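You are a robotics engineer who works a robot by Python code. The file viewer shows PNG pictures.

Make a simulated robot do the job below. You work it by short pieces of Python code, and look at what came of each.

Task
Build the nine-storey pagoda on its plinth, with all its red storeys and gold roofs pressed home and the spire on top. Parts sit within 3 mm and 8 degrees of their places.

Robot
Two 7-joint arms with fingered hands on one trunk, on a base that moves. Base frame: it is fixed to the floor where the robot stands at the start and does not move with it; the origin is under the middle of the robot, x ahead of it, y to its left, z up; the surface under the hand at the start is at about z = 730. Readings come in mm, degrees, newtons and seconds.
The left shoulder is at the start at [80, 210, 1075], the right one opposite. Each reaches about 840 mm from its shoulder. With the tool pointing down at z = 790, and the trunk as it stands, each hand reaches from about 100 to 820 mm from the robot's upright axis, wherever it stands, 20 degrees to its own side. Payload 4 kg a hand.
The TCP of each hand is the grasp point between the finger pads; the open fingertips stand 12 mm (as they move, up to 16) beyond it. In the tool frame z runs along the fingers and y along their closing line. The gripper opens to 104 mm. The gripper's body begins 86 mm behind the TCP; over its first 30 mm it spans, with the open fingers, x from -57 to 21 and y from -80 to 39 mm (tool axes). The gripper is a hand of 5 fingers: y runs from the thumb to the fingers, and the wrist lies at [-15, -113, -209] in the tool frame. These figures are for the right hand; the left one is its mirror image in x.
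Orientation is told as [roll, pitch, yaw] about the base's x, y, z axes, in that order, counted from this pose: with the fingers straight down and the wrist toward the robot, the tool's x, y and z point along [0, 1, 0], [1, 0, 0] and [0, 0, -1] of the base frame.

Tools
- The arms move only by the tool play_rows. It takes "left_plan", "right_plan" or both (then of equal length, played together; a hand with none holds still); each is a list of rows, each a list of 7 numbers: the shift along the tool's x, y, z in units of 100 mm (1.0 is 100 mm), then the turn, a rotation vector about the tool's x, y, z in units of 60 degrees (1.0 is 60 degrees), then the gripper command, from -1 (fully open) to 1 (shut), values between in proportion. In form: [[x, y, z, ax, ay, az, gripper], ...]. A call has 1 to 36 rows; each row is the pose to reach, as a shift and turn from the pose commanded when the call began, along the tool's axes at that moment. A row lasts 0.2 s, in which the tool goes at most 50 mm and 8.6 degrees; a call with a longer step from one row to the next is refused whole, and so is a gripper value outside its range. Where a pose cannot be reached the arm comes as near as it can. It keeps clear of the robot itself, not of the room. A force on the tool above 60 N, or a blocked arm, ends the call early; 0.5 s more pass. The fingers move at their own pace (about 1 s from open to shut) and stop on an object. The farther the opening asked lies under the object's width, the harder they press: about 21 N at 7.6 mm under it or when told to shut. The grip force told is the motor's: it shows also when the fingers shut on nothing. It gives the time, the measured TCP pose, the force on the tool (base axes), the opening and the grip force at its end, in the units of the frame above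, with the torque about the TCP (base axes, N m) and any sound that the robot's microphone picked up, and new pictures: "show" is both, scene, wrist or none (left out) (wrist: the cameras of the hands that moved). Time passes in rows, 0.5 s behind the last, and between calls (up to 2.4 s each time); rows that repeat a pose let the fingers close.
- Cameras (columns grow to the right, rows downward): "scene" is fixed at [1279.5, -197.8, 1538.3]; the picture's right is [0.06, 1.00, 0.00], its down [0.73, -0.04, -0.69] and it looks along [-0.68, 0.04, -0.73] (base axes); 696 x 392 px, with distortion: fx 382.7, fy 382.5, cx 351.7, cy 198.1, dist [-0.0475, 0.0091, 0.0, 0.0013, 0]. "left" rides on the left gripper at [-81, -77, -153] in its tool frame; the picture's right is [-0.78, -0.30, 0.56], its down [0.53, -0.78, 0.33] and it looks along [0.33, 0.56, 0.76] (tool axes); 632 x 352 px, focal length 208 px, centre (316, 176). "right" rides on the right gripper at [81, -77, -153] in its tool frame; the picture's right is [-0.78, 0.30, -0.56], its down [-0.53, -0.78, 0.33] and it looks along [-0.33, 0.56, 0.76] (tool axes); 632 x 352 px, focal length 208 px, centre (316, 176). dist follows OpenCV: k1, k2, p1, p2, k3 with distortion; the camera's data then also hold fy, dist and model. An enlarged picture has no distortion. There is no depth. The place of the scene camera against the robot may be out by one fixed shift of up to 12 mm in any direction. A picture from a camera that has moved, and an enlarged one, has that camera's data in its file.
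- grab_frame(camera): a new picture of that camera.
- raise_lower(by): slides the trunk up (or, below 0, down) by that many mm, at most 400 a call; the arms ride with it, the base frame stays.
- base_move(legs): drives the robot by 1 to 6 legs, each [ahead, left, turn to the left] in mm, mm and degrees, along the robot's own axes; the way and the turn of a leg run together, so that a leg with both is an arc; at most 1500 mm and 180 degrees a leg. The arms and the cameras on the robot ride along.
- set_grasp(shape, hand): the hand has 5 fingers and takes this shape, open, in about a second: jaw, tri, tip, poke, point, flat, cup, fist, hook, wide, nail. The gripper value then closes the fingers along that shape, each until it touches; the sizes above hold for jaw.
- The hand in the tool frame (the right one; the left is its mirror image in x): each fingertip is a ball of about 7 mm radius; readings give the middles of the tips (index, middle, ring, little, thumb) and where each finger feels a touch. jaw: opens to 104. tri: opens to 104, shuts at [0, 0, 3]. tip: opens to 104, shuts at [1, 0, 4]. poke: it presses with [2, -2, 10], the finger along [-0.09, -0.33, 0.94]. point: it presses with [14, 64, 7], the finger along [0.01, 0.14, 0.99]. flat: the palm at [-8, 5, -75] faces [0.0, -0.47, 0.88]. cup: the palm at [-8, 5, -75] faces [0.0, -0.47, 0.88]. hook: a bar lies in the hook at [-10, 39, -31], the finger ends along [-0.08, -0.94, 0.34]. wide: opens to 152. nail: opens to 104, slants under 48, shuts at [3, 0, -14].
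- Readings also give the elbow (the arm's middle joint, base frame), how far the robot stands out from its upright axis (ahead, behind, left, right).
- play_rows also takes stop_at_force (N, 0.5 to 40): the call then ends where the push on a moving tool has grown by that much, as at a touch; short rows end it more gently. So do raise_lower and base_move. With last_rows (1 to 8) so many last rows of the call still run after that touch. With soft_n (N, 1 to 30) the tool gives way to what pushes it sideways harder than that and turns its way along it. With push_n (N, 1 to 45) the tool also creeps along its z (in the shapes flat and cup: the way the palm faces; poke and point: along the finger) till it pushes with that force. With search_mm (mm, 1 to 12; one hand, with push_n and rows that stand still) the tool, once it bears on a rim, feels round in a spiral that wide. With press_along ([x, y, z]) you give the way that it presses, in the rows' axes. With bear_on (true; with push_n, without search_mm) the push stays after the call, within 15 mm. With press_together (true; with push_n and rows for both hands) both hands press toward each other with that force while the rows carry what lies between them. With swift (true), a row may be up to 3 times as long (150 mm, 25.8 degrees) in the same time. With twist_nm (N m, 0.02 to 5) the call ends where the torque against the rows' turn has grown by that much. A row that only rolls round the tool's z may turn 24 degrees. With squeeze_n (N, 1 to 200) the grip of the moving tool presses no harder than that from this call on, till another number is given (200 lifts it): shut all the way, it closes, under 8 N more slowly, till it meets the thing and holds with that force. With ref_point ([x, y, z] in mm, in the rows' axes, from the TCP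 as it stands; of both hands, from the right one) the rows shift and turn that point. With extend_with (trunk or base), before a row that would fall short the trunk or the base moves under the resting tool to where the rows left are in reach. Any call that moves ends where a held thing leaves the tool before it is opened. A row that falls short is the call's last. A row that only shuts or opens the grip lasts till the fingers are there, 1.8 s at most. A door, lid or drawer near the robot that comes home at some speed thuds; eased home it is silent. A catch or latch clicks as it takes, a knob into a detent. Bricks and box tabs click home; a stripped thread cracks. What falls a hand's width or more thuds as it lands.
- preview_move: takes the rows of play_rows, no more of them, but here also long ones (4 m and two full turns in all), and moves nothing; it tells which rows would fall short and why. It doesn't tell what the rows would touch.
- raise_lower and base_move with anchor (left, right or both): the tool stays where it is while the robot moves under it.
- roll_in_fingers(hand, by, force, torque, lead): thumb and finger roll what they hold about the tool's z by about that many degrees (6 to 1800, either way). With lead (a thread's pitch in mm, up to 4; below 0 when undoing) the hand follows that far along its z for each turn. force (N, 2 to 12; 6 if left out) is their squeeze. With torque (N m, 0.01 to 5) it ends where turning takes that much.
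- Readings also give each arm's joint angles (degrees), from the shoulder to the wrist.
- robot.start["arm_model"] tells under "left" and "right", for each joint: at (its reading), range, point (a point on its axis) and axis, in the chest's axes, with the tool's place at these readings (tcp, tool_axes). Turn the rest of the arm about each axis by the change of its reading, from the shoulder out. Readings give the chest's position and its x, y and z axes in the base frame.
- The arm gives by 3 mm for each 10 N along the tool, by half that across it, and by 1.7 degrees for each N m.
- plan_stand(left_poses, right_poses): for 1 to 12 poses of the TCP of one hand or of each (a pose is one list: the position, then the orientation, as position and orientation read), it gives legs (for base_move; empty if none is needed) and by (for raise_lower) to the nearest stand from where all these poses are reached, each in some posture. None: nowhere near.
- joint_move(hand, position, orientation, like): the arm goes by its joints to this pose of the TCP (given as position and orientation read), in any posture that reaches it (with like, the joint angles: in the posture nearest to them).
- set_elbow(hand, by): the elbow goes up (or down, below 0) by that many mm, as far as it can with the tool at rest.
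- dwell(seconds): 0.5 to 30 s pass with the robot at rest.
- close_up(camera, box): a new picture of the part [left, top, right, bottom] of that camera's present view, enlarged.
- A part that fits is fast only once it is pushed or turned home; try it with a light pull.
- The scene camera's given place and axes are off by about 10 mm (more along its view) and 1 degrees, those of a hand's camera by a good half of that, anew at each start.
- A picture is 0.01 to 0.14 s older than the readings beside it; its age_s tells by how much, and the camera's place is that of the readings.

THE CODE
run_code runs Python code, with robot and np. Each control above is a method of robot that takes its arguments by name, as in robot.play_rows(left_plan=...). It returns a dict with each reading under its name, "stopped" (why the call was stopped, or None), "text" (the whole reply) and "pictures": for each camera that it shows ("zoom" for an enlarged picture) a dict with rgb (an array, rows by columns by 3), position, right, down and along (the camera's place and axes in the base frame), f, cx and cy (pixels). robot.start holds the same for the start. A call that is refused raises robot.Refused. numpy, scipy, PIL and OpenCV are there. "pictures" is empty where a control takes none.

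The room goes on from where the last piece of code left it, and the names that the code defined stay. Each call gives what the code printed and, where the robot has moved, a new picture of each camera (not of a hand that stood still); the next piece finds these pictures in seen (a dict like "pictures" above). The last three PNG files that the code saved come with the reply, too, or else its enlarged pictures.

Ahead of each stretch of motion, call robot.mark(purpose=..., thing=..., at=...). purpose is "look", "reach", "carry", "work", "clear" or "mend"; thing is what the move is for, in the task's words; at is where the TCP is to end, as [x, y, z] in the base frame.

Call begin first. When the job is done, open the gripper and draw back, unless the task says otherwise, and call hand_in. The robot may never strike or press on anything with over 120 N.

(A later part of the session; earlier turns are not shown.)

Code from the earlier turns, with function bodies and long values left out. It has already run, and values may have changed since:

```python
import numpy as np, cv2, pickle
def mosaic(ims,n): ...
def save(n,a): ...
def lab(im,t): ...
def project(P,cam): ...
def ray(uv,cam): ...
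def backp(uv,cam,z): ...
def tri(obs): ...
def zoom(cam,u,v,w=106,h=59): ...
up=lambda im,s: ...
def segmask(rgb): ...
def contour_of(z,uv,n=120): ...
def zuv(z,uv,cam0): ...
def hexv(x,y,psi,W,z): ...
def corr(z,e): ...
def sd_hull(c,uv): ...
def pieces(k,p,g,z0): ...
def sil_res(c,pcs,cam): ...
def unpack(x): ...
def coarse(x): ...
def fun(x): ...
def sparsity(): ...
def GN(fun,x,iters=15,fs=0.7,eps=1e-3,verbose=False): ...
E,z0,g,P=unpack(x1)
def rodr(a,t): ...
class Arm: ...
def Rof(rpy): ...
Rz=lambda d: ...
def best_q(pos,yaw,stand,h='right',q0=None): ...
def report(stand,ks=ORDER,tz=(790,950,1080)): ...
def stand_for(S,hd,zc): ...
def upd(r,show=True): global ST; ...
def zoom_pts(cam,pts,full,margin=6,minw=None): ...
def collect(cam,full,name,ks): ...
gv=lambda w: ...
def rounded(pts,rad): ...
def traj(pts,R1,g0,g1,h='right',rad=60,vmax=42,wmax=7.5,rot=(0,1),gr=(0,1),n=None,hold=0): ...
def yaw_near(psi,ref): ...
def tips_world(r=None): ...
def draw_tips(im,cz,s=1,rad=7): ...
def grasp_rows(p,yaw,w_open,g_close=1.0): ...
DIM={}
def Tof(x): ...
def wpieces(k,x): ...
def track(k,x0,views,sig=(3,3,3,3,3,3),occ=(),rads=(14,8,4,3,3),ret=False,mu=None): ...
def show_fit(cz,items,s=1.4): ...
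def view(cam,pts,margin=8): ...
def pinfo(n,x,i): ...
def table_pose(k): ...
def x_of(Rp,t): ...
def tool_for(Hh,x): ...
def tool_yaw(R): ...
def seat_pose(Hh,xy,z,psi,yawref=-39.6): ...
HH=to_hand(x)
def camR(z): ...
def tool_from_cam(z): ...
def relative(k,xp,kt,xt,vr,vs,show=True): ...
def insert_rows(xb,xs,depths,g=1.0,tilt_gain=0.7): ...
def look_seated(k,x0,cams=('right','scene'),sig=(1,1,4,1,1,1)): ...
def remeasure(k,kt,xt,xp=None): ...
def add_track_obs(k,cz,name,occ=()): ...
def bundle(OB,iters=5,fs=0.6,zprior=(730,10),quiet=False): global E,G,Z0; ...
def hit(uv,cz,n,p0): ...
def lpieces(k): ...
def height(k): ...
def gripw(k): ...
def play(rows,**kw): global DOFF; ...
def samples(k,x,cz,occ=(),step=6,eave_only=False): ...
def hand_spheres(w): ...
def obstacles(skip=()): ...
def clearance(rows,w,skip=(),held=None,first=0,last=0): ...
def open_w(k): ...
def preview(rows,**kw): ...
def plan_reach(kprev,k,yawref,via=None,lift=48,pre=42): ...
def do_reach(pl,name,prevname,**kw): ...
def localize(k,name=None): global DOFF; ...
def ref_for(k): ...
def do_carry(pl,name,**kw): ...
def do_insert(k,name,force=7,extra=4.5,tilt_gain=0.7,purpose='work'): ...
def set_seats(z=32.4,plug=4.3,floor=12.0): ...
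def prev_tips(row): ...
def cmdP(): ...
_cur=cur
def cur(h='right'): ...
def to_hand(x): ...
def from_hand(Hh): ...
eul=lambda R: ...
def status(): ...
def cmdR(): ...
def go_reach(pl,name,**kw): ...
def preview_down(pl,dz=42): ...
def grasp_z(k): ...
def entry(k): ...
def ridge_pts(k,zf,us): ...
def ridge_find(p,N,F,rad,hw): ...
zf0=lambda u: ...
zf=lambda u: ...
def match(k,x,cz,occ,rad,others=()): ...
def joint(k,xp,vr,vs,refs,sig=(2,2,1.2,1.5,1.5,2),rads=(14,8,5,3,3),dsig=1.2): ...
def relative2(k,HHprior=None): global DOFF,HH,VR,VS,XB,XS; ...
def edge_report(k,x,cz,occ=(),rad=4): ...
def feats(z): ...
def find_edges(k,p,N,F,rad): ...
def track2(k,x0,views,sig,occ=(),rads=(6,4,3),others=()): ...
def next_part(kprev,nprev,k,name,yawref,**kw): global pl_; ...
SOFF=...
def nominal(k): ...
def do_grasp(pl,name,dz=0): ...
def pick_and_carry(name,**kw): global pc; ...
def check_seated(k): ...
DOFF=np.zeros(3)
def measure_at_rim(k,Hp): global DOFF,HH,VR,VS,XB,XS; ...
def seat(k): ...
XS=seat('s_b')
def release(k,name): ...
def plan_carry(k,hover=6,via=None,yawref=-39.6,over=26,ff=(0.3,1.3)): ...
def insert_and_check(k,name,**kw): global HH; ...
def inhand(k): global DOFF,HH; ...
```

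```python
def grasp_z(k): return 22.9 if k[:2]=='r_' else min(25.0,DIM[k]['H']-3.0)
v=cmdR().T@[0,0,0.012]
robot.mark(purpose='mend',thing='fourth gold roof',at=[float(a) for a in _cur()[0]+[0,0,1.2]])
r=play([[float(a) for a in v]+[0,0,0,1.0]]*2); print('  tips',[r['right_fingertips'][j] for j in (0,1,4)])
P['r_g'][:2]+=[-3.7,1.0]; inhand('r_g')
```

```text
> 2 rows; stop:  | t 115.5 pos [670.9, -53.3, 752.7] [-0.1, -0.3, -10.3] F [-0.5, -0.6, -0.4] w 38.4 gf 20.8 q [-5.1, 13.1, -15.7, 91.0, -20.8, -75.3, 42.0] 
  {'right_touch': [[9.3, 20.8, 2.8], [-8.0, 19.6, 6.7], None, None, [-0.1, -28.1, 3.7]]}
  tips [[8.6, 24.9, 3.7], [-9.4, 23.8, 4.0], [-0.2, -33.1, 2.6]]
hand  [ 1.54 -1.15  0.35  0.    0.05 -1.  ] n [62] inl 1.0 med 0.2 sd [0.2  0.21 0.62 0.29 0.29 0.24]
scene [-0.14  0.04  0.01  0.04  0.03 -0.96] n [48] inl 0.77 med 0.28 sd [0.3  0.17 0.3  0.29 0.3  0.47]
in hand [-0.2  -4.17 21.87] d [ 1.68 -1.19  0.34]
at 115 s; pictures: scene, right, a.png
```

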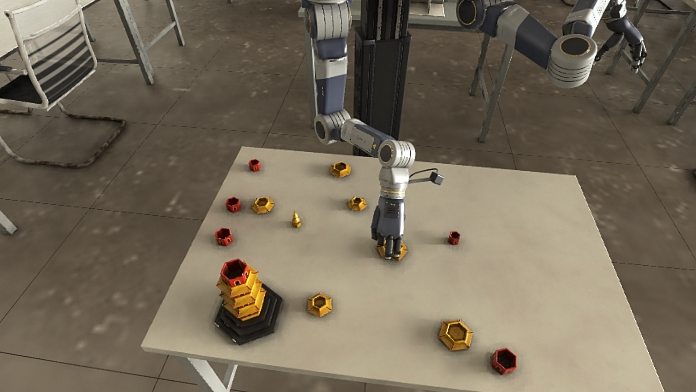

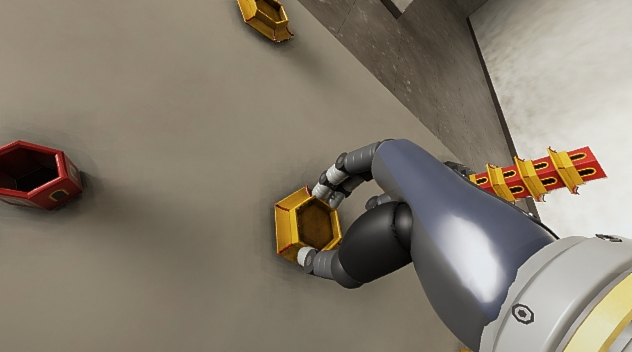

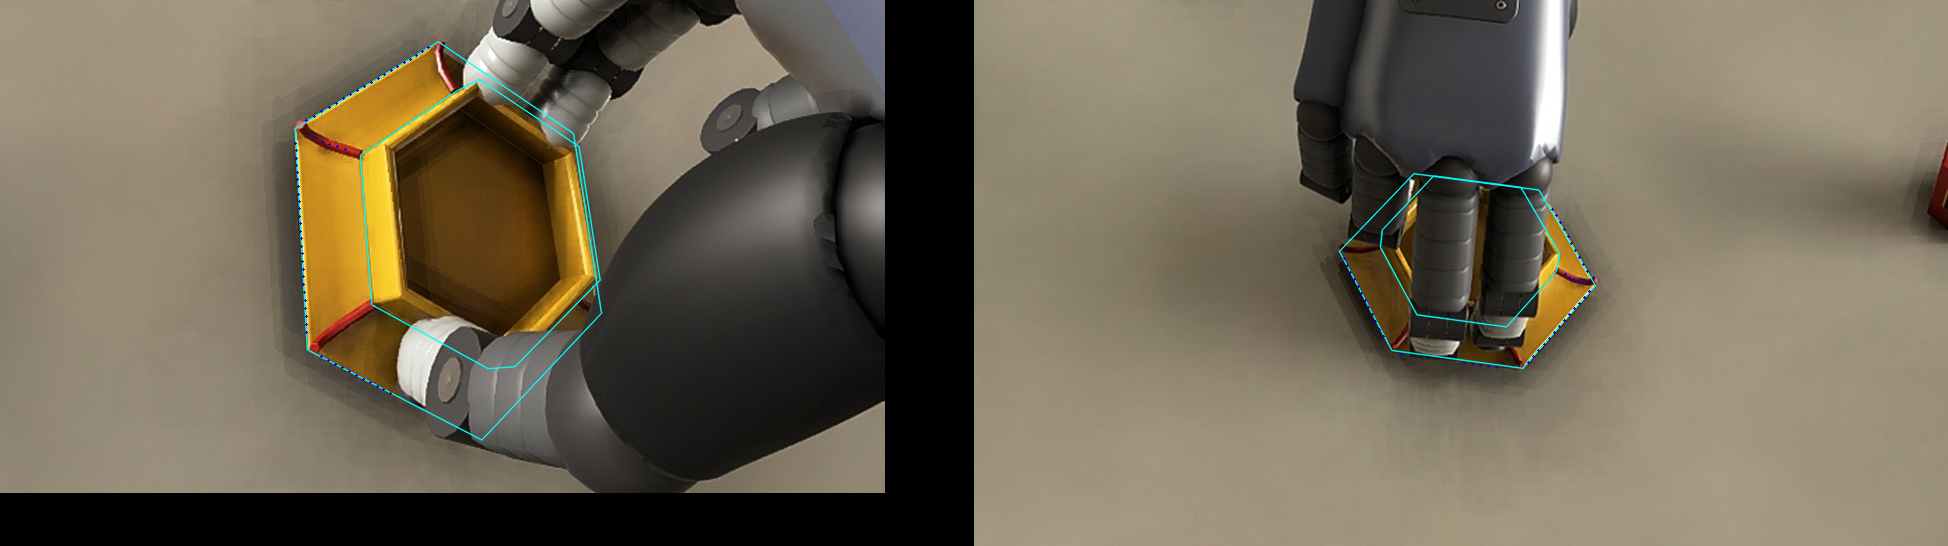

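```python
pc=plan_carry('r_g',ff=(0,0.3))
if pc['ok']: do_carry(pc,'fourth gold roof')
```

```text
r_g rows 15 clear [('s_e', (31, 11.5, 19)), ('r_e', (51, 11.25, 19)), ('s_b', (67, 11.25, 19))] every row is in reach
> 15 rows; stop:  | t 119.5 pos [836.0, -399.4, 936.5] [0.0, -0.3, -39.4] F [-0.2, -0.1, 0.0] w 37.0 gf 20.8 q [24.9, 56.3, 1.0, 62.4, -15.0, -83.9, 20.7] 
  {'right_touch': [[9.0, 20.2, 3.4], [-8.1, 19.4, 6.3], None, None, [-0.2, -28.3, 3.2]]}
   [('r_g', 'h', 47, 0.74, 0.63), ('r_a', 'h', 52, 0.6, 0.37), ('r_e', 'h', 62, 0.76, 0.41), ('r_g', 's', 65, 0.8, 0.27), ('r_a', 's', 58, 0.67, 0.64), ('r_e', 's', 71, 0.83, 0.34)]
REL [ 0.57  0.27 13.13] sd [0.15 0.14 0.26] tilt [2.47 1.33] yaw -0.1 | in-hand change [-0.06  0.32  0.03  2.63  1.23  0.1 ] d [-0.89 -1.11 -0.45  0.15  0.04]
at 120 s; pictures: scene, right, a.png
```

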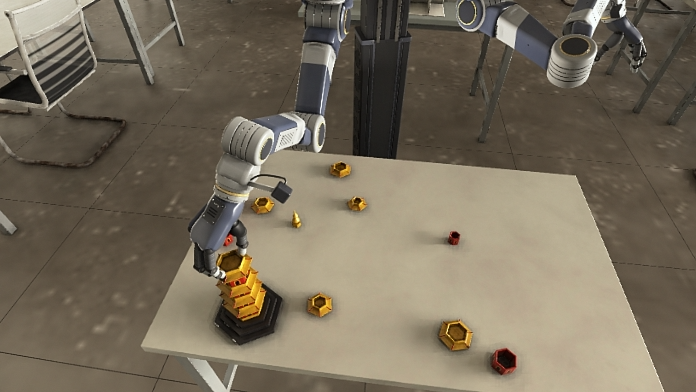

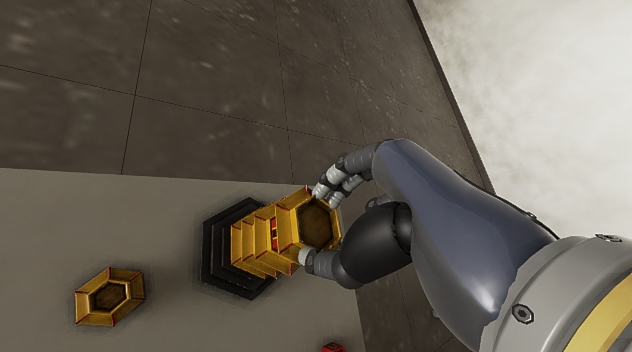

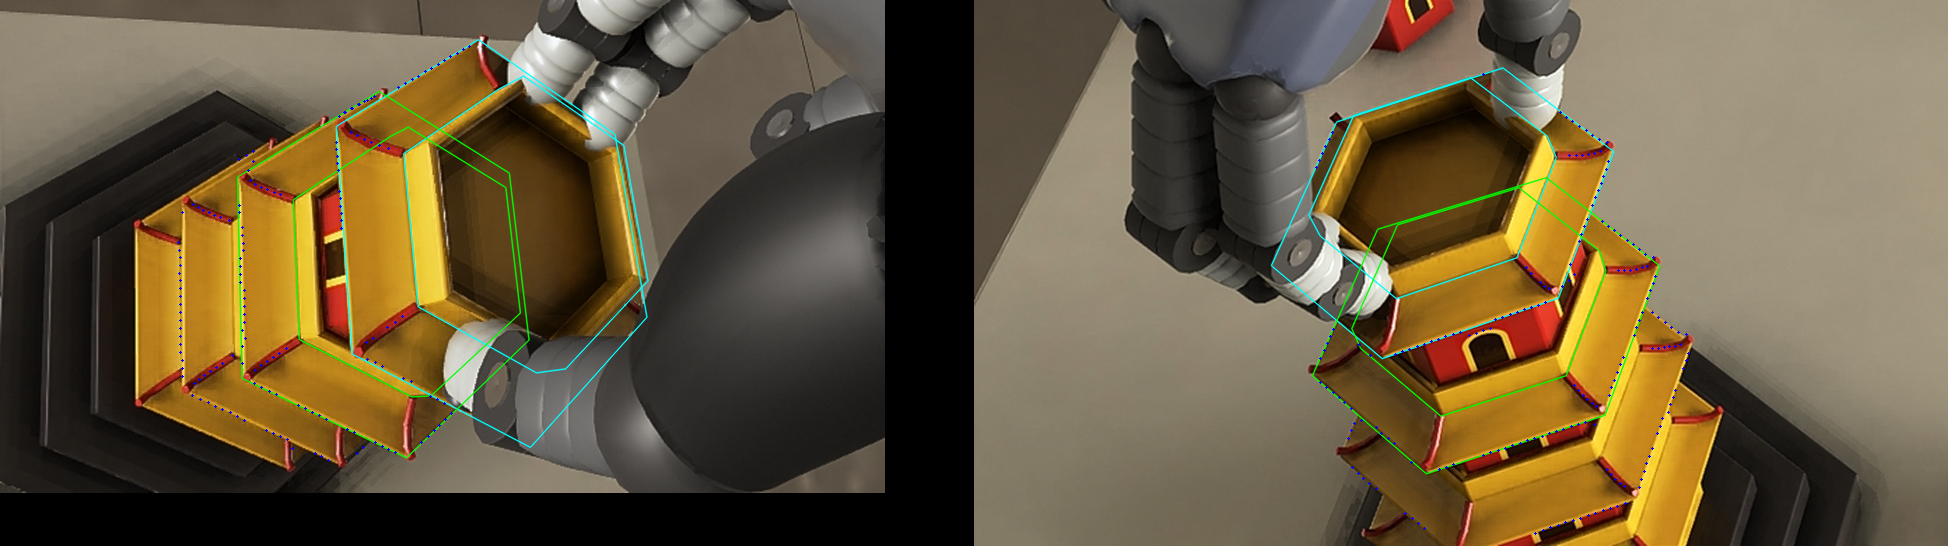

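```python
relative2('r_g'); relative2('r_g')
ok=insert_and_check('r_g','fourth gold roof')
```

```text
[('r_g', 'h', 46, 0.5, 0.95), ('r_a', 'h', 51, 0.75, 0.18), ('r_e', 'h', 61, 0.67, 0.42), ('r_g', 's', 64, 0.86, 0.23), ('r_a', 's', 59, 0.73, 0.64), ('r_e', 's', 72, 0.83, 0.32)]
REL [ 0.61  0.31 13.23] sd [0.15 0.14 0.27] tilt [2.84 1.52] yaw -0.08 | in-hand change [ 0.01 -0.04 -0.05  0.37  0.19  0.01] d [-0.91 -1.18 -0.6   0.15  0.03]
   [('r_g', 'h', 46, 0.57, 0.89), ('r_a', 'h', 51, 0.71, 0.31), ('r_e', 'h', 62, 0.66, 0.63), ('r_g', 's', 67, 0.85, 0.21), ('r_a', 's', 59, 0.68, 0.7), ('r_e', 's', 72, 0.83, 0.37)]
REL [ 0.55  0.29 13.16] sd [0.15 0.14 0.26] tilt [2.87 1.55] yaw -0.12 | in-hand change [-0.03  0.07 -0.    0.03  0.04 -0.04] d [-0.88 -1.1  -0.53  0.16  0.03]
> 10 rows; stop: stopped in row 10 (right hand): the force on the tool changed by as much as was asked; the | t 122.0 pos [835.8, -399.1, 923.6] [-0.8, -3.1, -39.5] F [0.5, 0.3, 1.0] w 37.2 gf 21.1 q [24.6, 52.8, 0.0, 64.7, -16.6, -80.7, 21.9] 
  {'right_touch': [[8.8, 19.8, 2.7], [-7.5, 20.4, 6.1], None, None, [-0.7, -27.7, 3.5]], 'heard': 'snap'}
gap was 13.2 went down about 13.8 HEARD snap
   [('r_g', 'h', 61, 0.82, 0.22), ('r_a', 'h', 53, 0.68, 0.29), ('r_e', 'h', 60, 0.7, 0.31), ('r_g', 's', 40, 0.75, 0.32), ('r_a', 's', 66, 0.76, 0.69), ('r_e', 's', 64, 0.83, 0.3)]
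REL [ 0.11  0.26 -0.01] sd [0.14 0.14 0.26] tilt [0.82 0.25] yaw 0.01 | in-hand change [-0.29  0.32  0.05  0.32  0.29  0.12] d [ 0.68 -0.36 -0.93  0.12 -0.04]
HOME; offset from nominal [ 0.02  0.14  0.56  0.    0.   -0.88]
at 122 s; pictures: scene, right, a.png
```

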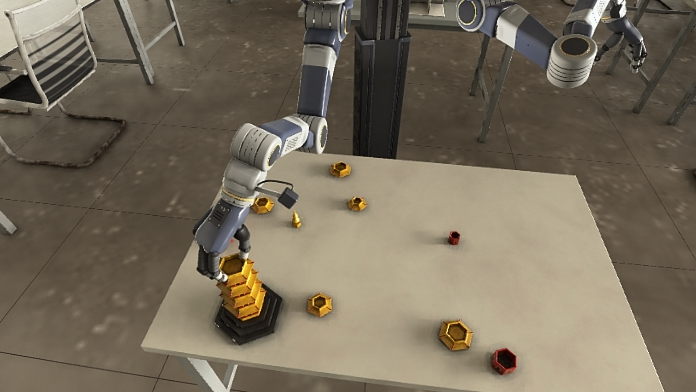

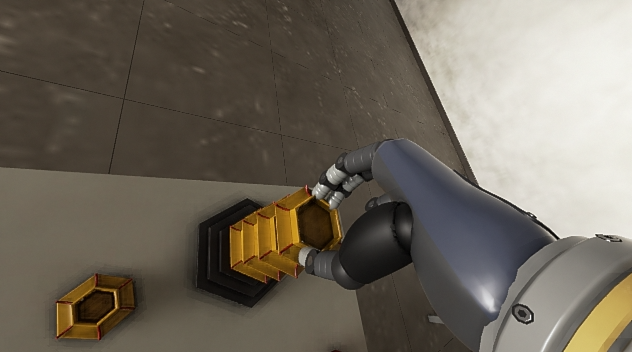

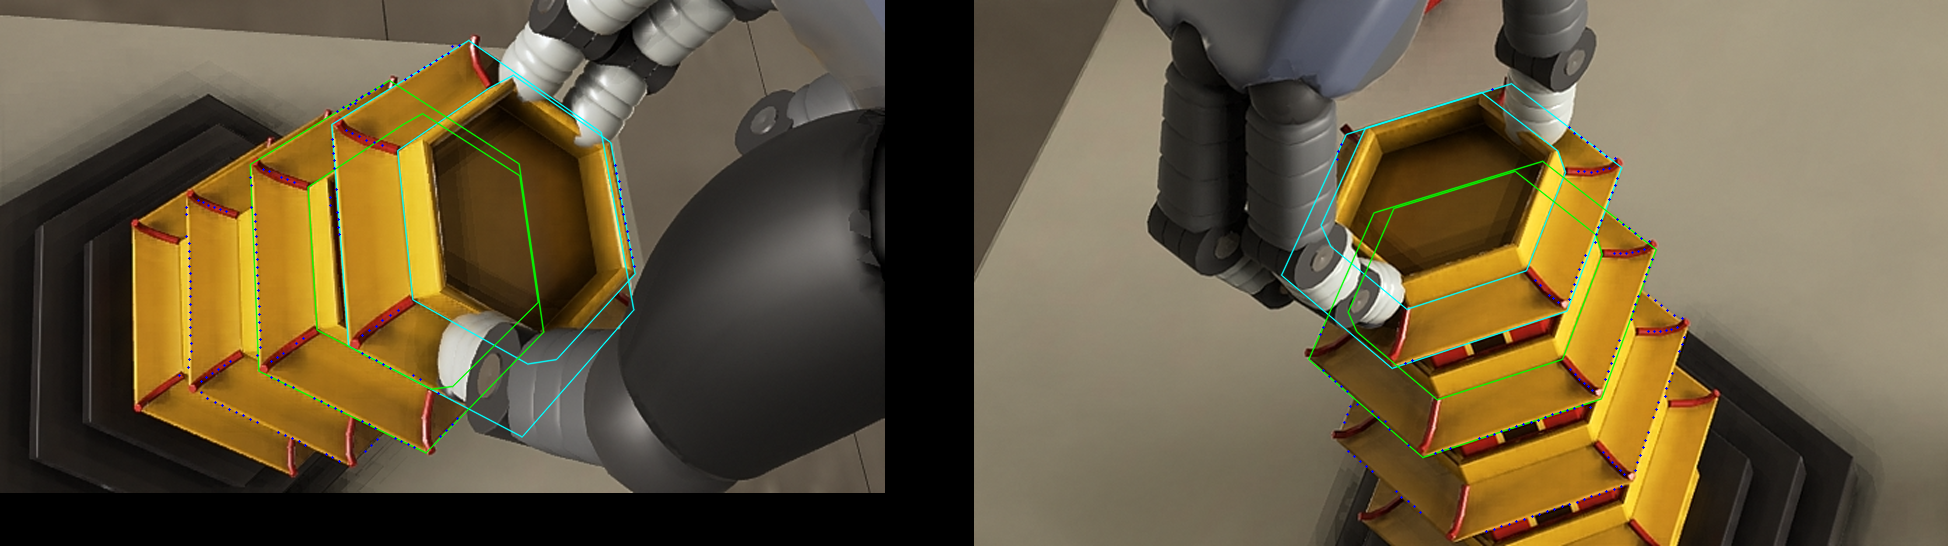

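```python
print(P['s_i'].round(1),P['r_i'].round(1),ST['robot x, y, heading'],ST['chest position'])
for st in [(275,70,10,1170),(285,85,10,1170)]:
    print(st); report(st,['s_i','r_i','s_d','r_b','s_c','r_h','s_h'],tz=(950,1000))
for st in [(120,-70,5,1200),(110,-40,10,1190),(141,-14,10,1200)]:
    print(st); report(st,['r_b','s_c','r_c','s_a','r_h','s_h','r_d','spire'],tz=(1000,1130))
print(robot.plan_stand(right_poses=[[*P['s_i'][:2],755,0,0,10.4],[833,-396,960,0,0,-40]])['text'])
a=robot.close_up(camera='scene',box=[290,0,550,147])['pictures']['zoom']
```

```text
[971.4 147.4  10.5  41.8  28.1] [905.7  61.6  64.2  66.1  44.1] [141.5, -13.8, 10.1] [148.2, -14.2, 1168.8]
(275, 70, 10, 1170)
s_i ['10:m26/q4=28']
r_i ['-56:m29/q4=34', '4:m53/q4=64', '64:m45/q4=47']
s_d ['-130:m23/q4=73', '-70:m49/q4=92', '-10:m30/q4=78', '50:m14/q4=44', '110:m8/q4=12']
r_b ['-34:m5/q4=122', '26:m13/q4=117', '86:m12/q4=117']
s_c ['-95:m45/q4=101', '-35:m33/q4=94', '145:m16/q4=53']
r_h ['-149:m10/q4=31', '-89:m19/q4=70', '-29:m48/q4=89', '31:m40/q4=76', '91:m26/q4=40']
s_h ['-114:m15/q4=59', '-54:m4/q4=82', '6:m39/q4=104', '66:m42/q4=104', '126:m35/q4=82']
('plinth', 950) ['-100:m14/q4=67', '-40:m22/q4=87', '20:m28/q4=68', '80:m7/q4=16']
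('plinth', 1000) ['-100:m15/q4=67', '-40:m20/q4=86', '20:m27/q4=67', '80:m3/q4=15']
(285, 85, 10, 1170)
s_i ['10:m34/q4=36']
r_i ['-56:m27/q4=42', '4:m52/q4=68', '64:m49/q4=51']
s_d ['-130:m24/q4=72', '-70:m50/q4=90', '-10:m29/q4=75', '50:m14/q4=39']
r_b ['-34:m9/q4=121', '26:m14/q4=115']
s_c ['-95:m46/q4=99', '-35:m31/q4=91', '25:m3/q4=62', '145:m16/q4=50']
r_h ['-149:m11/q4=35', '-89:m20/q4=72', '-29:m48/q4=90', '31:m38/q4=76', '91:m25/q4=41']
s_h ['-114:m16/q4=65', '6:m39/q4=108', '66:m40/q4=107', '126:m34/q4=85']
('plinth', 950) ['-100:m14/q4=68', '-40:m22/q4=87', '20:m27/q4=67', '80:m6/q4=13']
('plinth', 1000) ['-100:m14/q4=68', '-40:m19/q4=86', '20:m26/q4=66']
(120, -70, 5, 1200)
r_b ['-94:m9/q4=102', '-34:m26/q4=115', '26:m15/q4=123', '86:m29/q4=115']
s_c ['-95:m28/q4=92', '-35:m46/q4=101', '25:m26/q4=84', '85:m22/q4=57', '145:m15/q4=47']
r_c ['-112:m8/q4=89', '-52:m40/q4=107', '8:m42/q4=102', '68:m13/q4=80', '128:m21/q4=62']
s_a ['-101:m31/q4=116', '-41:m29/q4=118', '19:m20/q4=104', '139:m9/q4=87']
r_h ['-29:m32/q4=34', '31:m25/q4=27']
s_h ['6:m43/q4=45', '66:m41/q4=43']
r_d ['-133:m17/q4=63', '-73:m4/q4=83', '-13:m43/q4=104', '47:m42/q4=105', '107:m31/q4=84']
spire ['-120:m8/q4=69', '-60:m30/q4=94', '0:m45/q4=102', '60:m28/q4=84', '120:m25/q4=58']
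('plinth', 1000) ['-40:m30/q4=51', '20:m39/q4=41']
('plinth', 1130) ['-40:m21/q4=43', '20:m31/q4=33']
(110, -40, 10, 1190)
r_b ['-94:m21/q4=109', '-34:m21/q4=121', '26:m12/q4=125', '86:m25/q4=117']
s_c ['-95:m30/q4=91', '-35:m48/q4=99', '25:m22/q4=79', '85:m18/q4=51', '145:m10/q4=42']
r_c ['-112:m11/q4=91', '-52:m39/q4=108', '8:m36/q4=100', '68:m9/q4=76', '128:m19/q4=60']
s_a ['-101:m31/q4=116', '-41:m31/q4=116', '19:m8/q4=99', '139:m18/q4=83']
r_h ['-29:m39/q4=41', '31:m29/q4=31']
s_h ['6:m48/q4=58', '66:m53/q4=55']
r_d ['-133:m18/q4=72', '-13:m37/q4=110', '47:m39/q4=108', '107:m27/q4=88']
spire ['-120:m7/q4=74', '-60:m34/q4=98', '0:m44/q4=103', '60:m23/q4=83', '120:m23/q4=58']
('plinth', 1000) ['-40:m30/q4=51', '20:m36/q4=38']
('plinth', 1130) ['-40:m22/q4=42', '20:m25/q4=27']
(141, -14, 10, 1200)
r_b ['-94:m19/q4=113', '-34:m13/q4=122', '26:m10/q4=123', '86:m28/q4=116']
s_c ['-95:m36/q4=92', '-35:m50/q4=97', '25:m19/q4=75', '85:m15/q4=48', '145:m6/q4=42']
r_c ['-112:m17/q4=94', '-52:m39/q4=108', '8:m33/q4=98', '68:m6/q4=74', '128:m20/q4=60']
s_a ['-101:m33/q4=114', '-41:m36/q4=111', '19:m4/q4=93', '139:m18/q4=81']
r_h ['-29:m49/q4=51', '31:m39/q4=41']
s_h ['-54:m23/q4=31', '6:m46/q4=68', '66:m60/q4=65', '126:m20/q4=22']
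r_d ['-133:m12/q4=80', '-73:m7/q4=97', '-13:m33/q4=114', '47:m36/q4=111', '107:m9/q4=92']
spire ['-120:m5/q4=80', '-60:m41/q4=102', '0:m43/q4=104', '60:m18/q4=84', '120:m23/q4=62']
('plinth', 1000) ['-100:m13/q4=15', '-40:m29/q4=60', '20:m38/q4=45']
('plinth', 1130) ['-40:m20/q4=53', '20:m29/q4=37']
legs: [[225.0, 150.0, 0.0]]
by: 0.0
at 122 s; pictures: scene, 743_zoom.png
```

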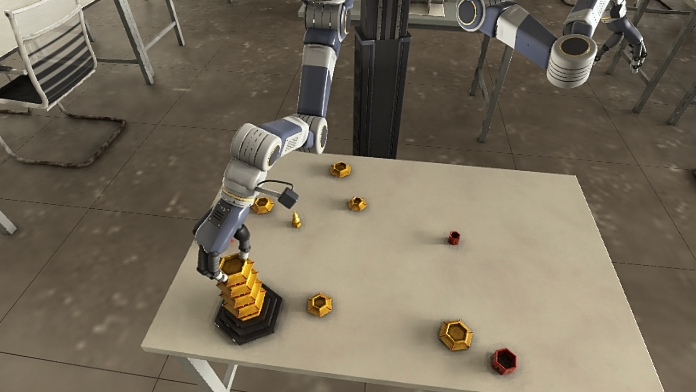

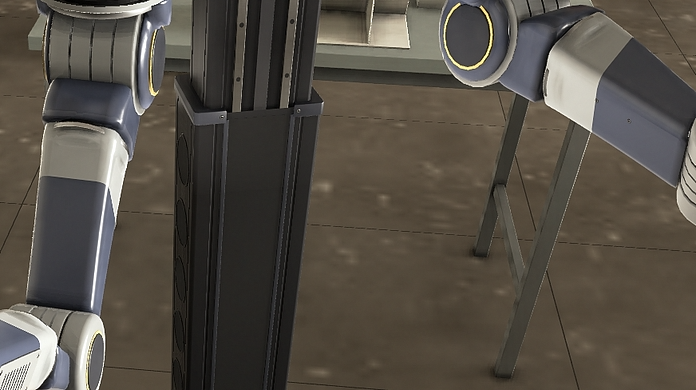

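```python
release('r_g','fourth gold roof')
step=np.array([140.,96.]); keep=P['s_i'].copy()
P['s_i'][:2]-=step; pl_=plan_reach('r_g','s_i',10,pre=55); P['s_i']=keep
t=preview(pl_['rows'])
if t.startswith('every row'):
    pl_['tg'][:2]+=step
    robot.mark(purpose='reach',thing='fifth red storey',at=[float(a) for a in pl_['tg']])
    play(pl_['rows'])
    hd=ST['robot x, y, heading'][2]; lg=Rz(-hd)[:2,:2]@step
    r=upd(robot.base_move(legs=[[float(lg[0]),float(lg[1]),0]])); DOFF=np.zeros(3); print(r['robot x, y, heading'],r['right_elbow'])
```

```text
> 1 rows; stop:  | t 123.5 pos [836.5, -396.5, 923.2] [-0.8, -3.1, -39.1] F [1.0, 0.3, 1.3] w 62.3 gf 0.0 q [24.6, 52.7, 0.0, 64.9, -16.3, -80.6, 21.5] 
  {'left_mean force': [-0.21, -0.05, -0.03], 'right_mean force': [-0.14, -0.44, 0.6]}
s_i yaw 10.5 rows 16 clear [('r_g', (31, 2.5, 1)), ('s_i', (42, 16.0, 0)), ('s_e', (46, 2.5, 1))] every row is in reach
> 16 rows; stop:  | t 127.9 pos [830.4, 50.0, 809.6] [0.0, 0.2, 10.6] F [0.3, -0.1, 0.5] w 61.0 gf 0.1 q [-10.9, 49.6, -10.9, 49.1, -4.1, -63.1, 20.9] 
  {}
stop None | t 130.1 | pos [972.1, 144.9, 811.4] [0.0, 0.2, 10.5] | F [-0.5, 0.1, -0.2] T [-0.01, -0.03, 0.01] | w 61.0 gf 0.0
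[292.8, 76.5, 10.1] [607.3, -38.8, 962.1]
at 130 s; pictures: scene, right, left
```

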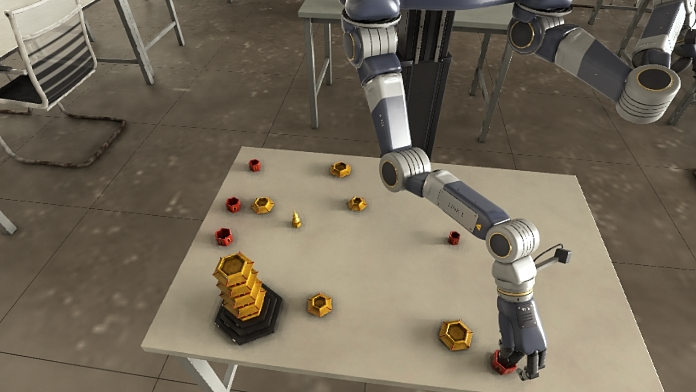

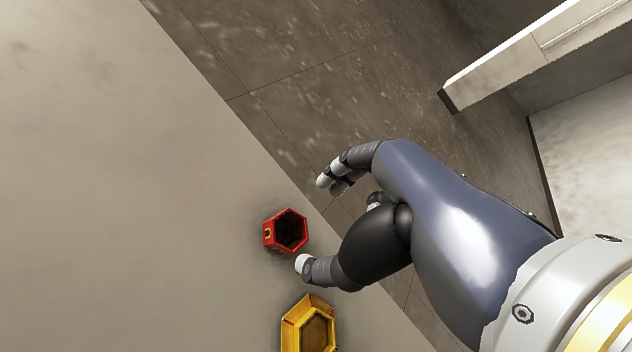

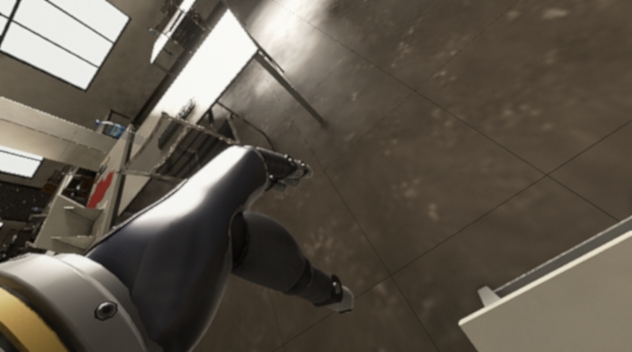

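```python
save('b.png',mosaic([localize('s_i'),check_seated('r_g')],2)); status()
if np.linalg.norm(DOFF)<5: pick_and_carry('fifth red storey',ff=(0,0.3))
```

```text
on table s_i [-1.15 -0.26  0.33  0.   -0.   -0.16] n [103] inl 1.0 med 0.06 sd [0.13 0.09 0.27 0.1  0.1  0.26]
seated r_g [-0.02 -0.09  0.64  0.09 -0.08 -0.72] n [75] inl 0.87 med 0.46 sd [0.14 0.1  0.19 0.25 0.24 0.26]
cmd [972.9  145.05 810.85] [ 0.15  0.04 10.51] | seen [974.76 145.72 811.24] [ 0.08  0.01 10.42]
> 7 rows; stop:  | t 133.4 pos [970.6, 145.8, 755.4] [0.0, 0.2, 10.5] F [-0.4, 0.7, -0.6] w 34.8 gf 21.1 q [-11.6, 47.7, -11.1, 41.8, -5.3, -54.0, 23.0] 
  {'right_touch': [[8.8, 20.1, 4.4], [-9.3, 20.2, 3.6], None, None, [-0.4, -21.3, 3.3]]}
  tips [[9.4, 23.7, 4.3], [-9.2, 24.9, 3.9], [-0.4, -26.9, 2.8]]
hand  [-0.25 -0.18  1.48 -0.16  0.1   0.38] n [101] inl 0.99 med 0.21 sd [0.16 0.1  0.22 0.24 0.28 0.31]
scene [-0.25 -0.44 -0.01  0.01 -0.   -0.09] n [18] inl 0.67 med 0.12 sd [0.31 0.27 0.3  0.3  0.3  1.21]
in hand [ 0.58 -0.6  25.65] d [0.   0.26 1.48]
s_i rows 19 clear [('r_g', (32, 16.25, 21)), ('r_i', (40, 0.0, 6)), ('s_e', (48, 16.5, 21))] every row is in reach
> 19 rows; stop:  | t 138.2 pos [833.3, -395.0, 953.7] [0.1, 0.0, -40.5] F [0.3, 0.9, -0.2] w 34.5 gf 21.0 q [35.8, 45.2, 11.4, 89.1, -10.4, -96.0, -0.5] 
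  {'right_touch': [[8.8, 20.2, 3.8], [-9.1, 20.2, 3.8], None, None, [0.4, -21.4, 2.7]]}
   [('s_i', 'h', 89, 0.78, 0.3), ('r_e', 'h', 66, 0.59, 0.42), ('r_g', 'h', 76, 0.88, 0.27), ('s_i', 's', 72, 0.81, 0.47), ('r_e', 's', 67, 0.82, 0.4), ('r_g', 's', 52, 0.79, 0.5)]
REL [ 1.31  0.88 13.78] sd [0.15 0.21 0.21] tilt [0.05 0.6 ] yaw -0.97 | in-hand change [-0.1  -0.09 -0.11  0.13  0.57 -1.  ] d [ 0.47 -0.1  -0.12  0.18  0.03]
at 138 s; pictures: scene, right, b.png, c.png, a.png
```

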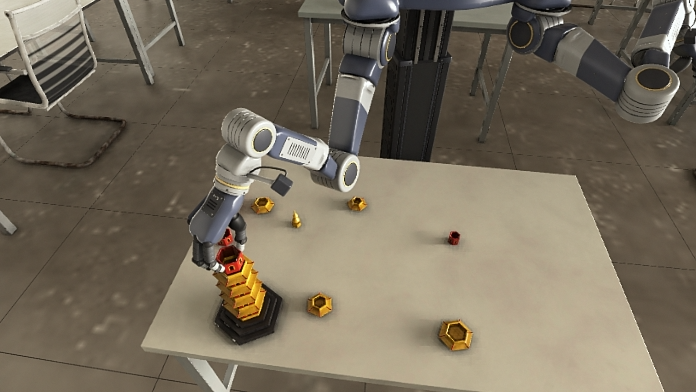

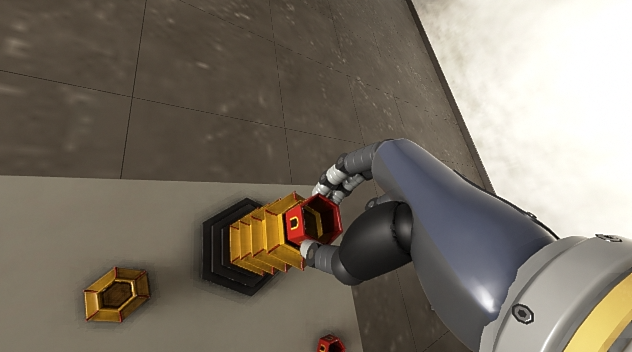

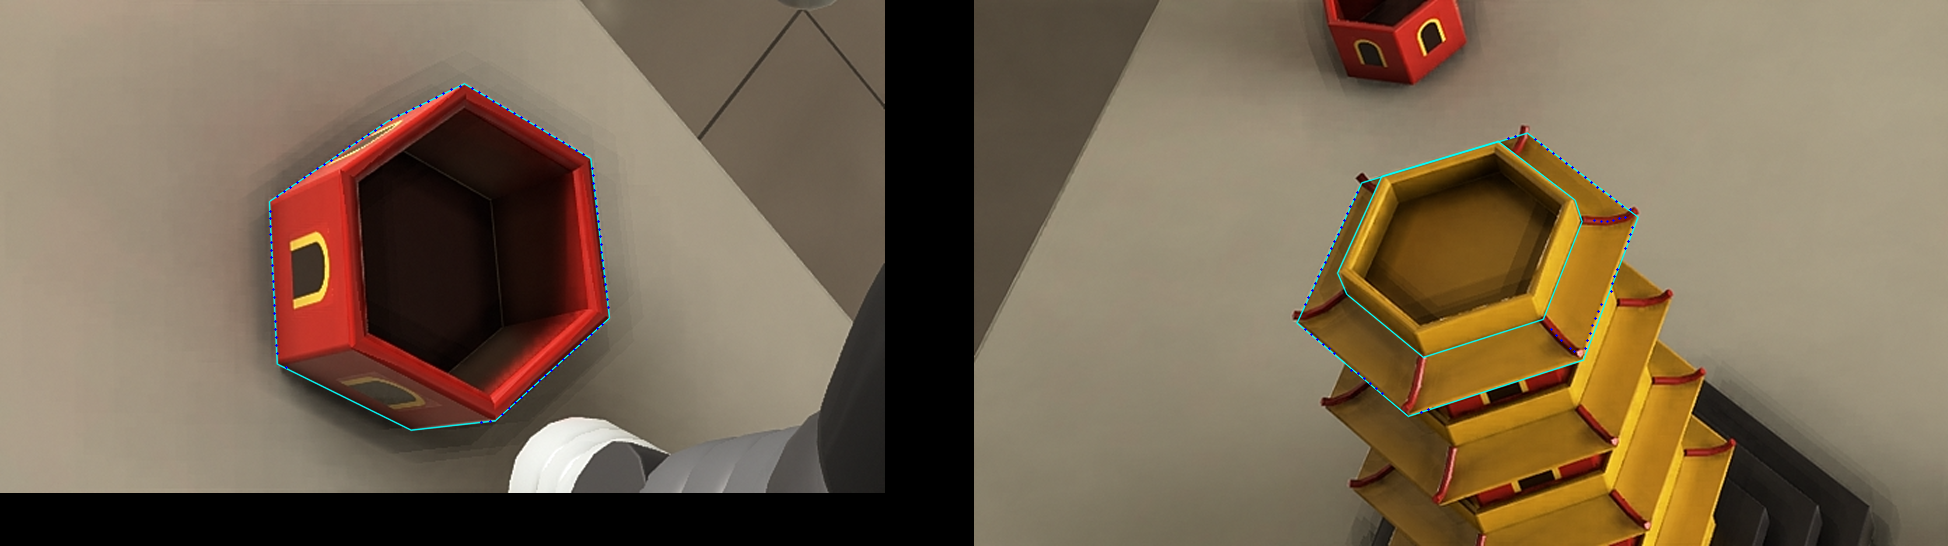

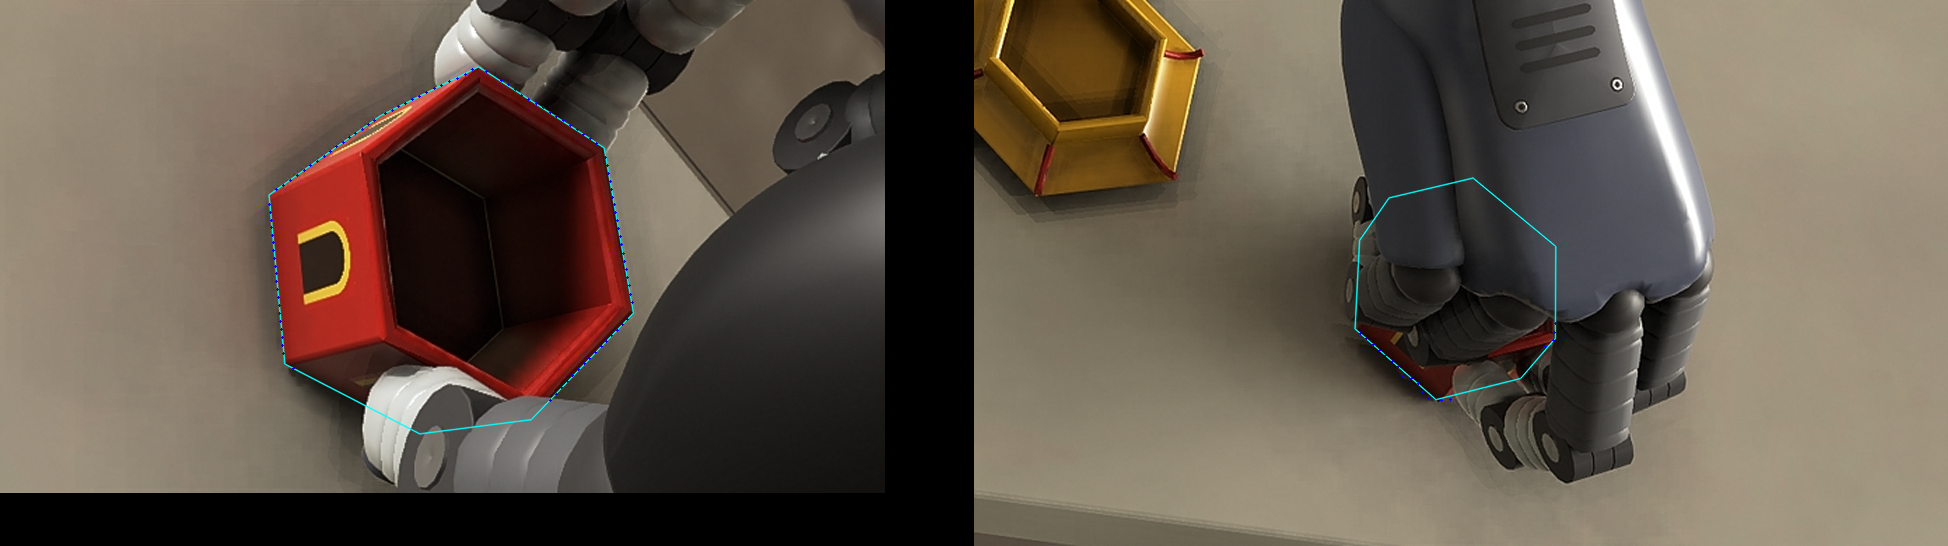

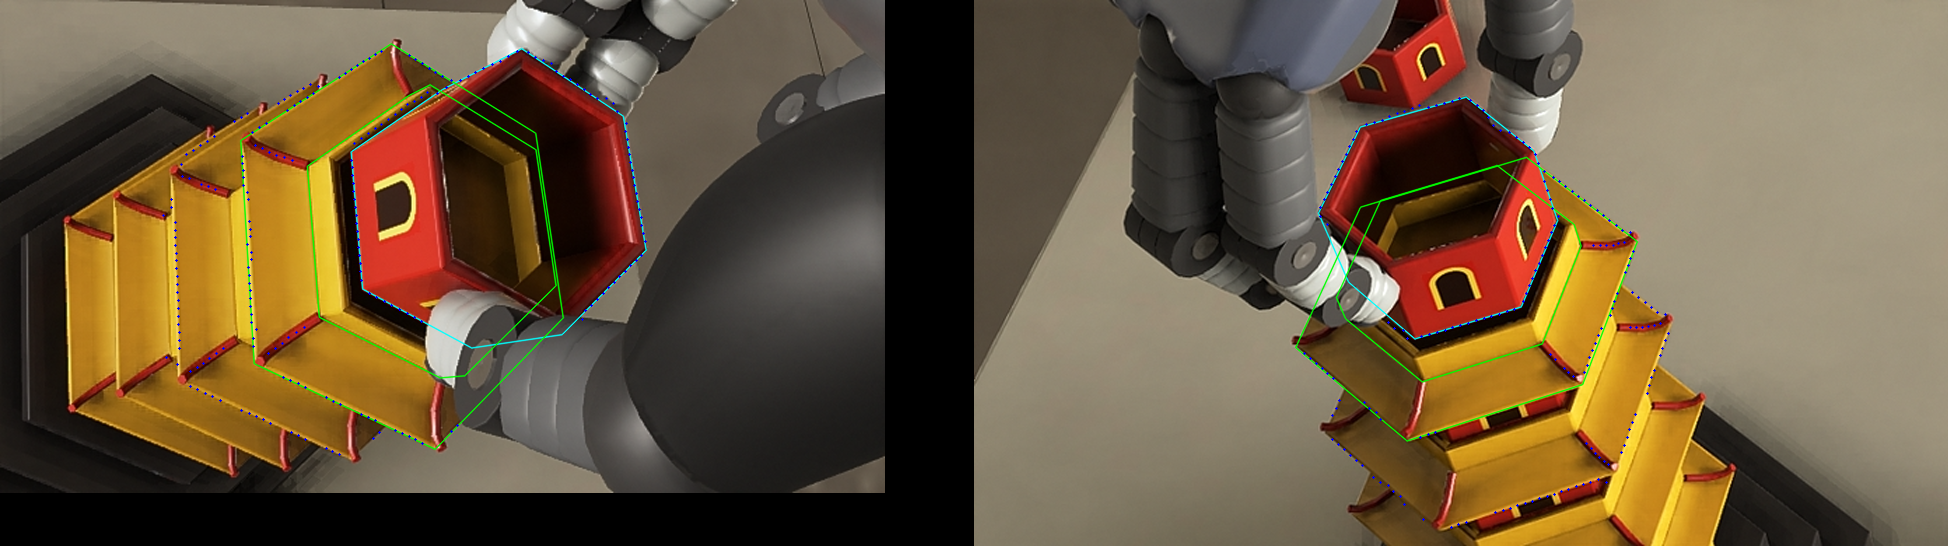

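```python
ok=insert_and_check('s_i','fifth red storey')
```

```text
> 12 rows; stop: stopped in row 7 (right hand): the force on the tool changed by as much as was asked; the  | t 140.2 pos [831.3, -396.8, 947.9] [0.3, -0.7, -39.9] F [0.9, -0.1, 2.1] w 34.8 gf 21.2 q [36.1, 43.8, 11.8, 89.9, -9.3, -94.8, -1.6] 
  {'right_touch': [[9.0, 21.1, 3.8], [-9.6, 20.0, 4.0], None, None, [-0.5, -22.1, 3.1]]}
gap was 13.8 went down about 5.0 HEARD None
   [('s_i', 'h', 49, 0.94, 0.28), ('r_e', 'h', 55, 0.65, 0.39), ('r_g', 'h', 68, 0.71, 0.38), ('s_i', 's', 40, 0.85, 0.22), ('r_e', 's', 66, 0.82, 0.33), ('r_g', 's', 55, 0.76, 0.49)]
REL [-1.19 -0.59  8.88] sd [0.16 0.2  0.22] tilt [-0.39  0.29] yaw -0.1 | in-hand change [-0.06 -0.26  0.17 -0.13  0.26  0.17] d [ 0.64 -0.45  0.92  0.12  0.23]
NOT HOME?
at 140 s; pictures: scene, right, a.png
```

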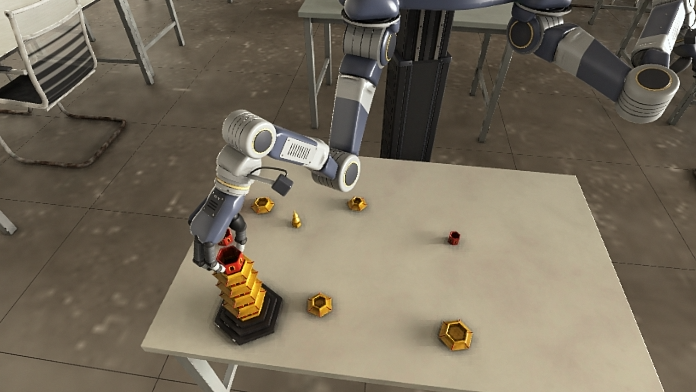

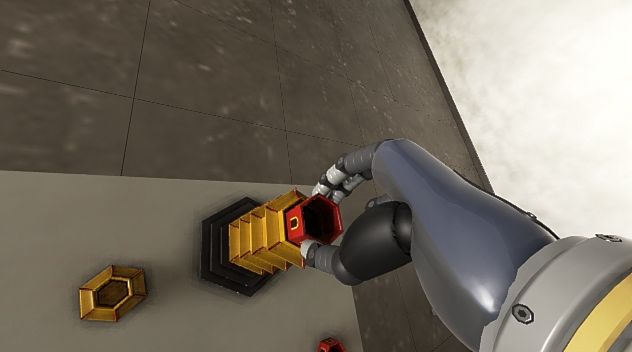

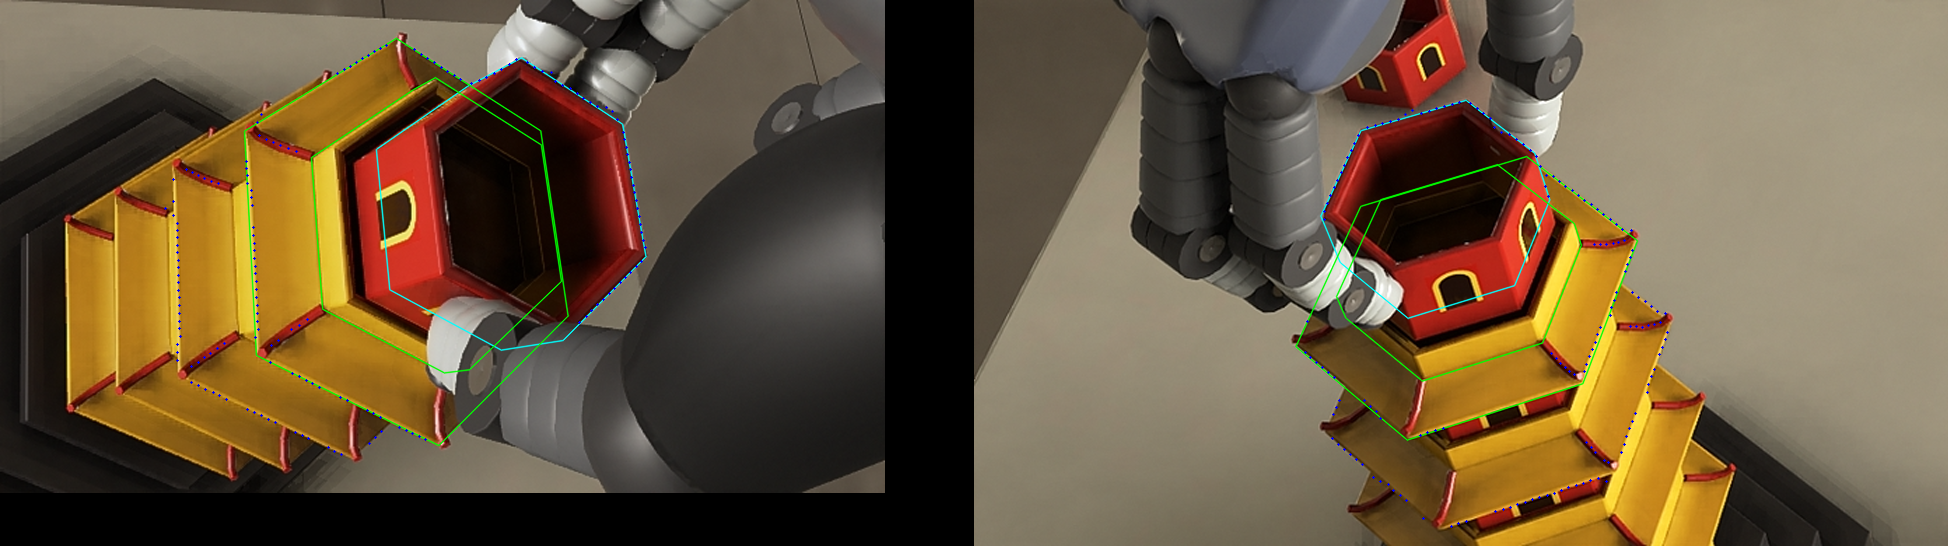

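```python
def reinsert(k,name,gain=1.0):
    global HH
    gap=XB[2]-XS[2]; xb=XB.copy(); xb[:2]=XS[:2]+(XB-XS)[:2]*gain
    ds=[-0.5,-0.5,1.0]
    while ds[-1]<gap+8: ds.append(min(ds[-1]+2.0,gap+8))
    rows,pe=insert_rows(xb,XS,ds,tilt_gain=0.5); Hp=HH
    robot.mark(purpose='work',thing=name,at=[float(a) for a in pe+[0,0,8]])
    r=play(rows,stop_at_force=8); snap=r.get('heard')=='snap'; print('HEARD',r.get('heard'))
    if k[:2]=='s_': measure_at_rim(k,Hp)
    else: relative2(k)
    if snap and abs(XB[2]-XS[2])<1.2:
        o=XB-nominal(k); o[5]=(o[5]+30)%60-30; o[3:5]=0; print('HOME; offset from nominal',o.round(2))
        prev=seat(k)-nominal(k); o[:3]=prev[:3]+np.clip(o[:3]-prev[:3],-.5,.5)*0.8; SOFF[k]=o; return True
    print('NOT HOME?'); return False
ok=reinsert('s_i','fifth red storey',gain=0.9)
```

```text
> 11 rows; stop: stopped in row 11 (right hand): the force on the tool changed by as much as was asked; the | t 142.9 pos [832.8, -397.1, 939.5] [0.7, -0.7, -39.5] F [0.9, -0.7, 2.3] w 33.9 gf 21.3 q [36.0, 42.6, 12.1, 89.9, -8.6, -93.5, -1.7] 
  {'right_touch': [[9.4, 20.7, 3.5], [-7.6, 21.6, 4.2], None, None, [-0.9, -20.9, 2.2]], 'heard': 'snap'}
HEARD snap
   [('s_i', 'h', 47, 0.91, 0.32), ('r_e', 'h', 55, 0.78, 0.21), ('r_g', 'h', 67, 0.79, 0.3), ('s_i', 's', 39, 0.87, 0.14), ('r_e', 's', 65, 0.82, 0.32), ('r_g', 's', 51, 0.67, 0.46)]
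REL [-0.08  0.25  0.31] sd [0.16 0.2  0.21] tilt [-0.08 -0.15] yaw 0.66 | in-hand change [ 0.36  0.16 -0.09  0.2  -0.06  0.36] d [ 0.26  0.51 -0.67  0.03  0.15]
HOME; offset from nominal [-0.1   0.16  0.95  0.    0.   -0.06]
at 143 s; pictures: scene, right, a.png
```

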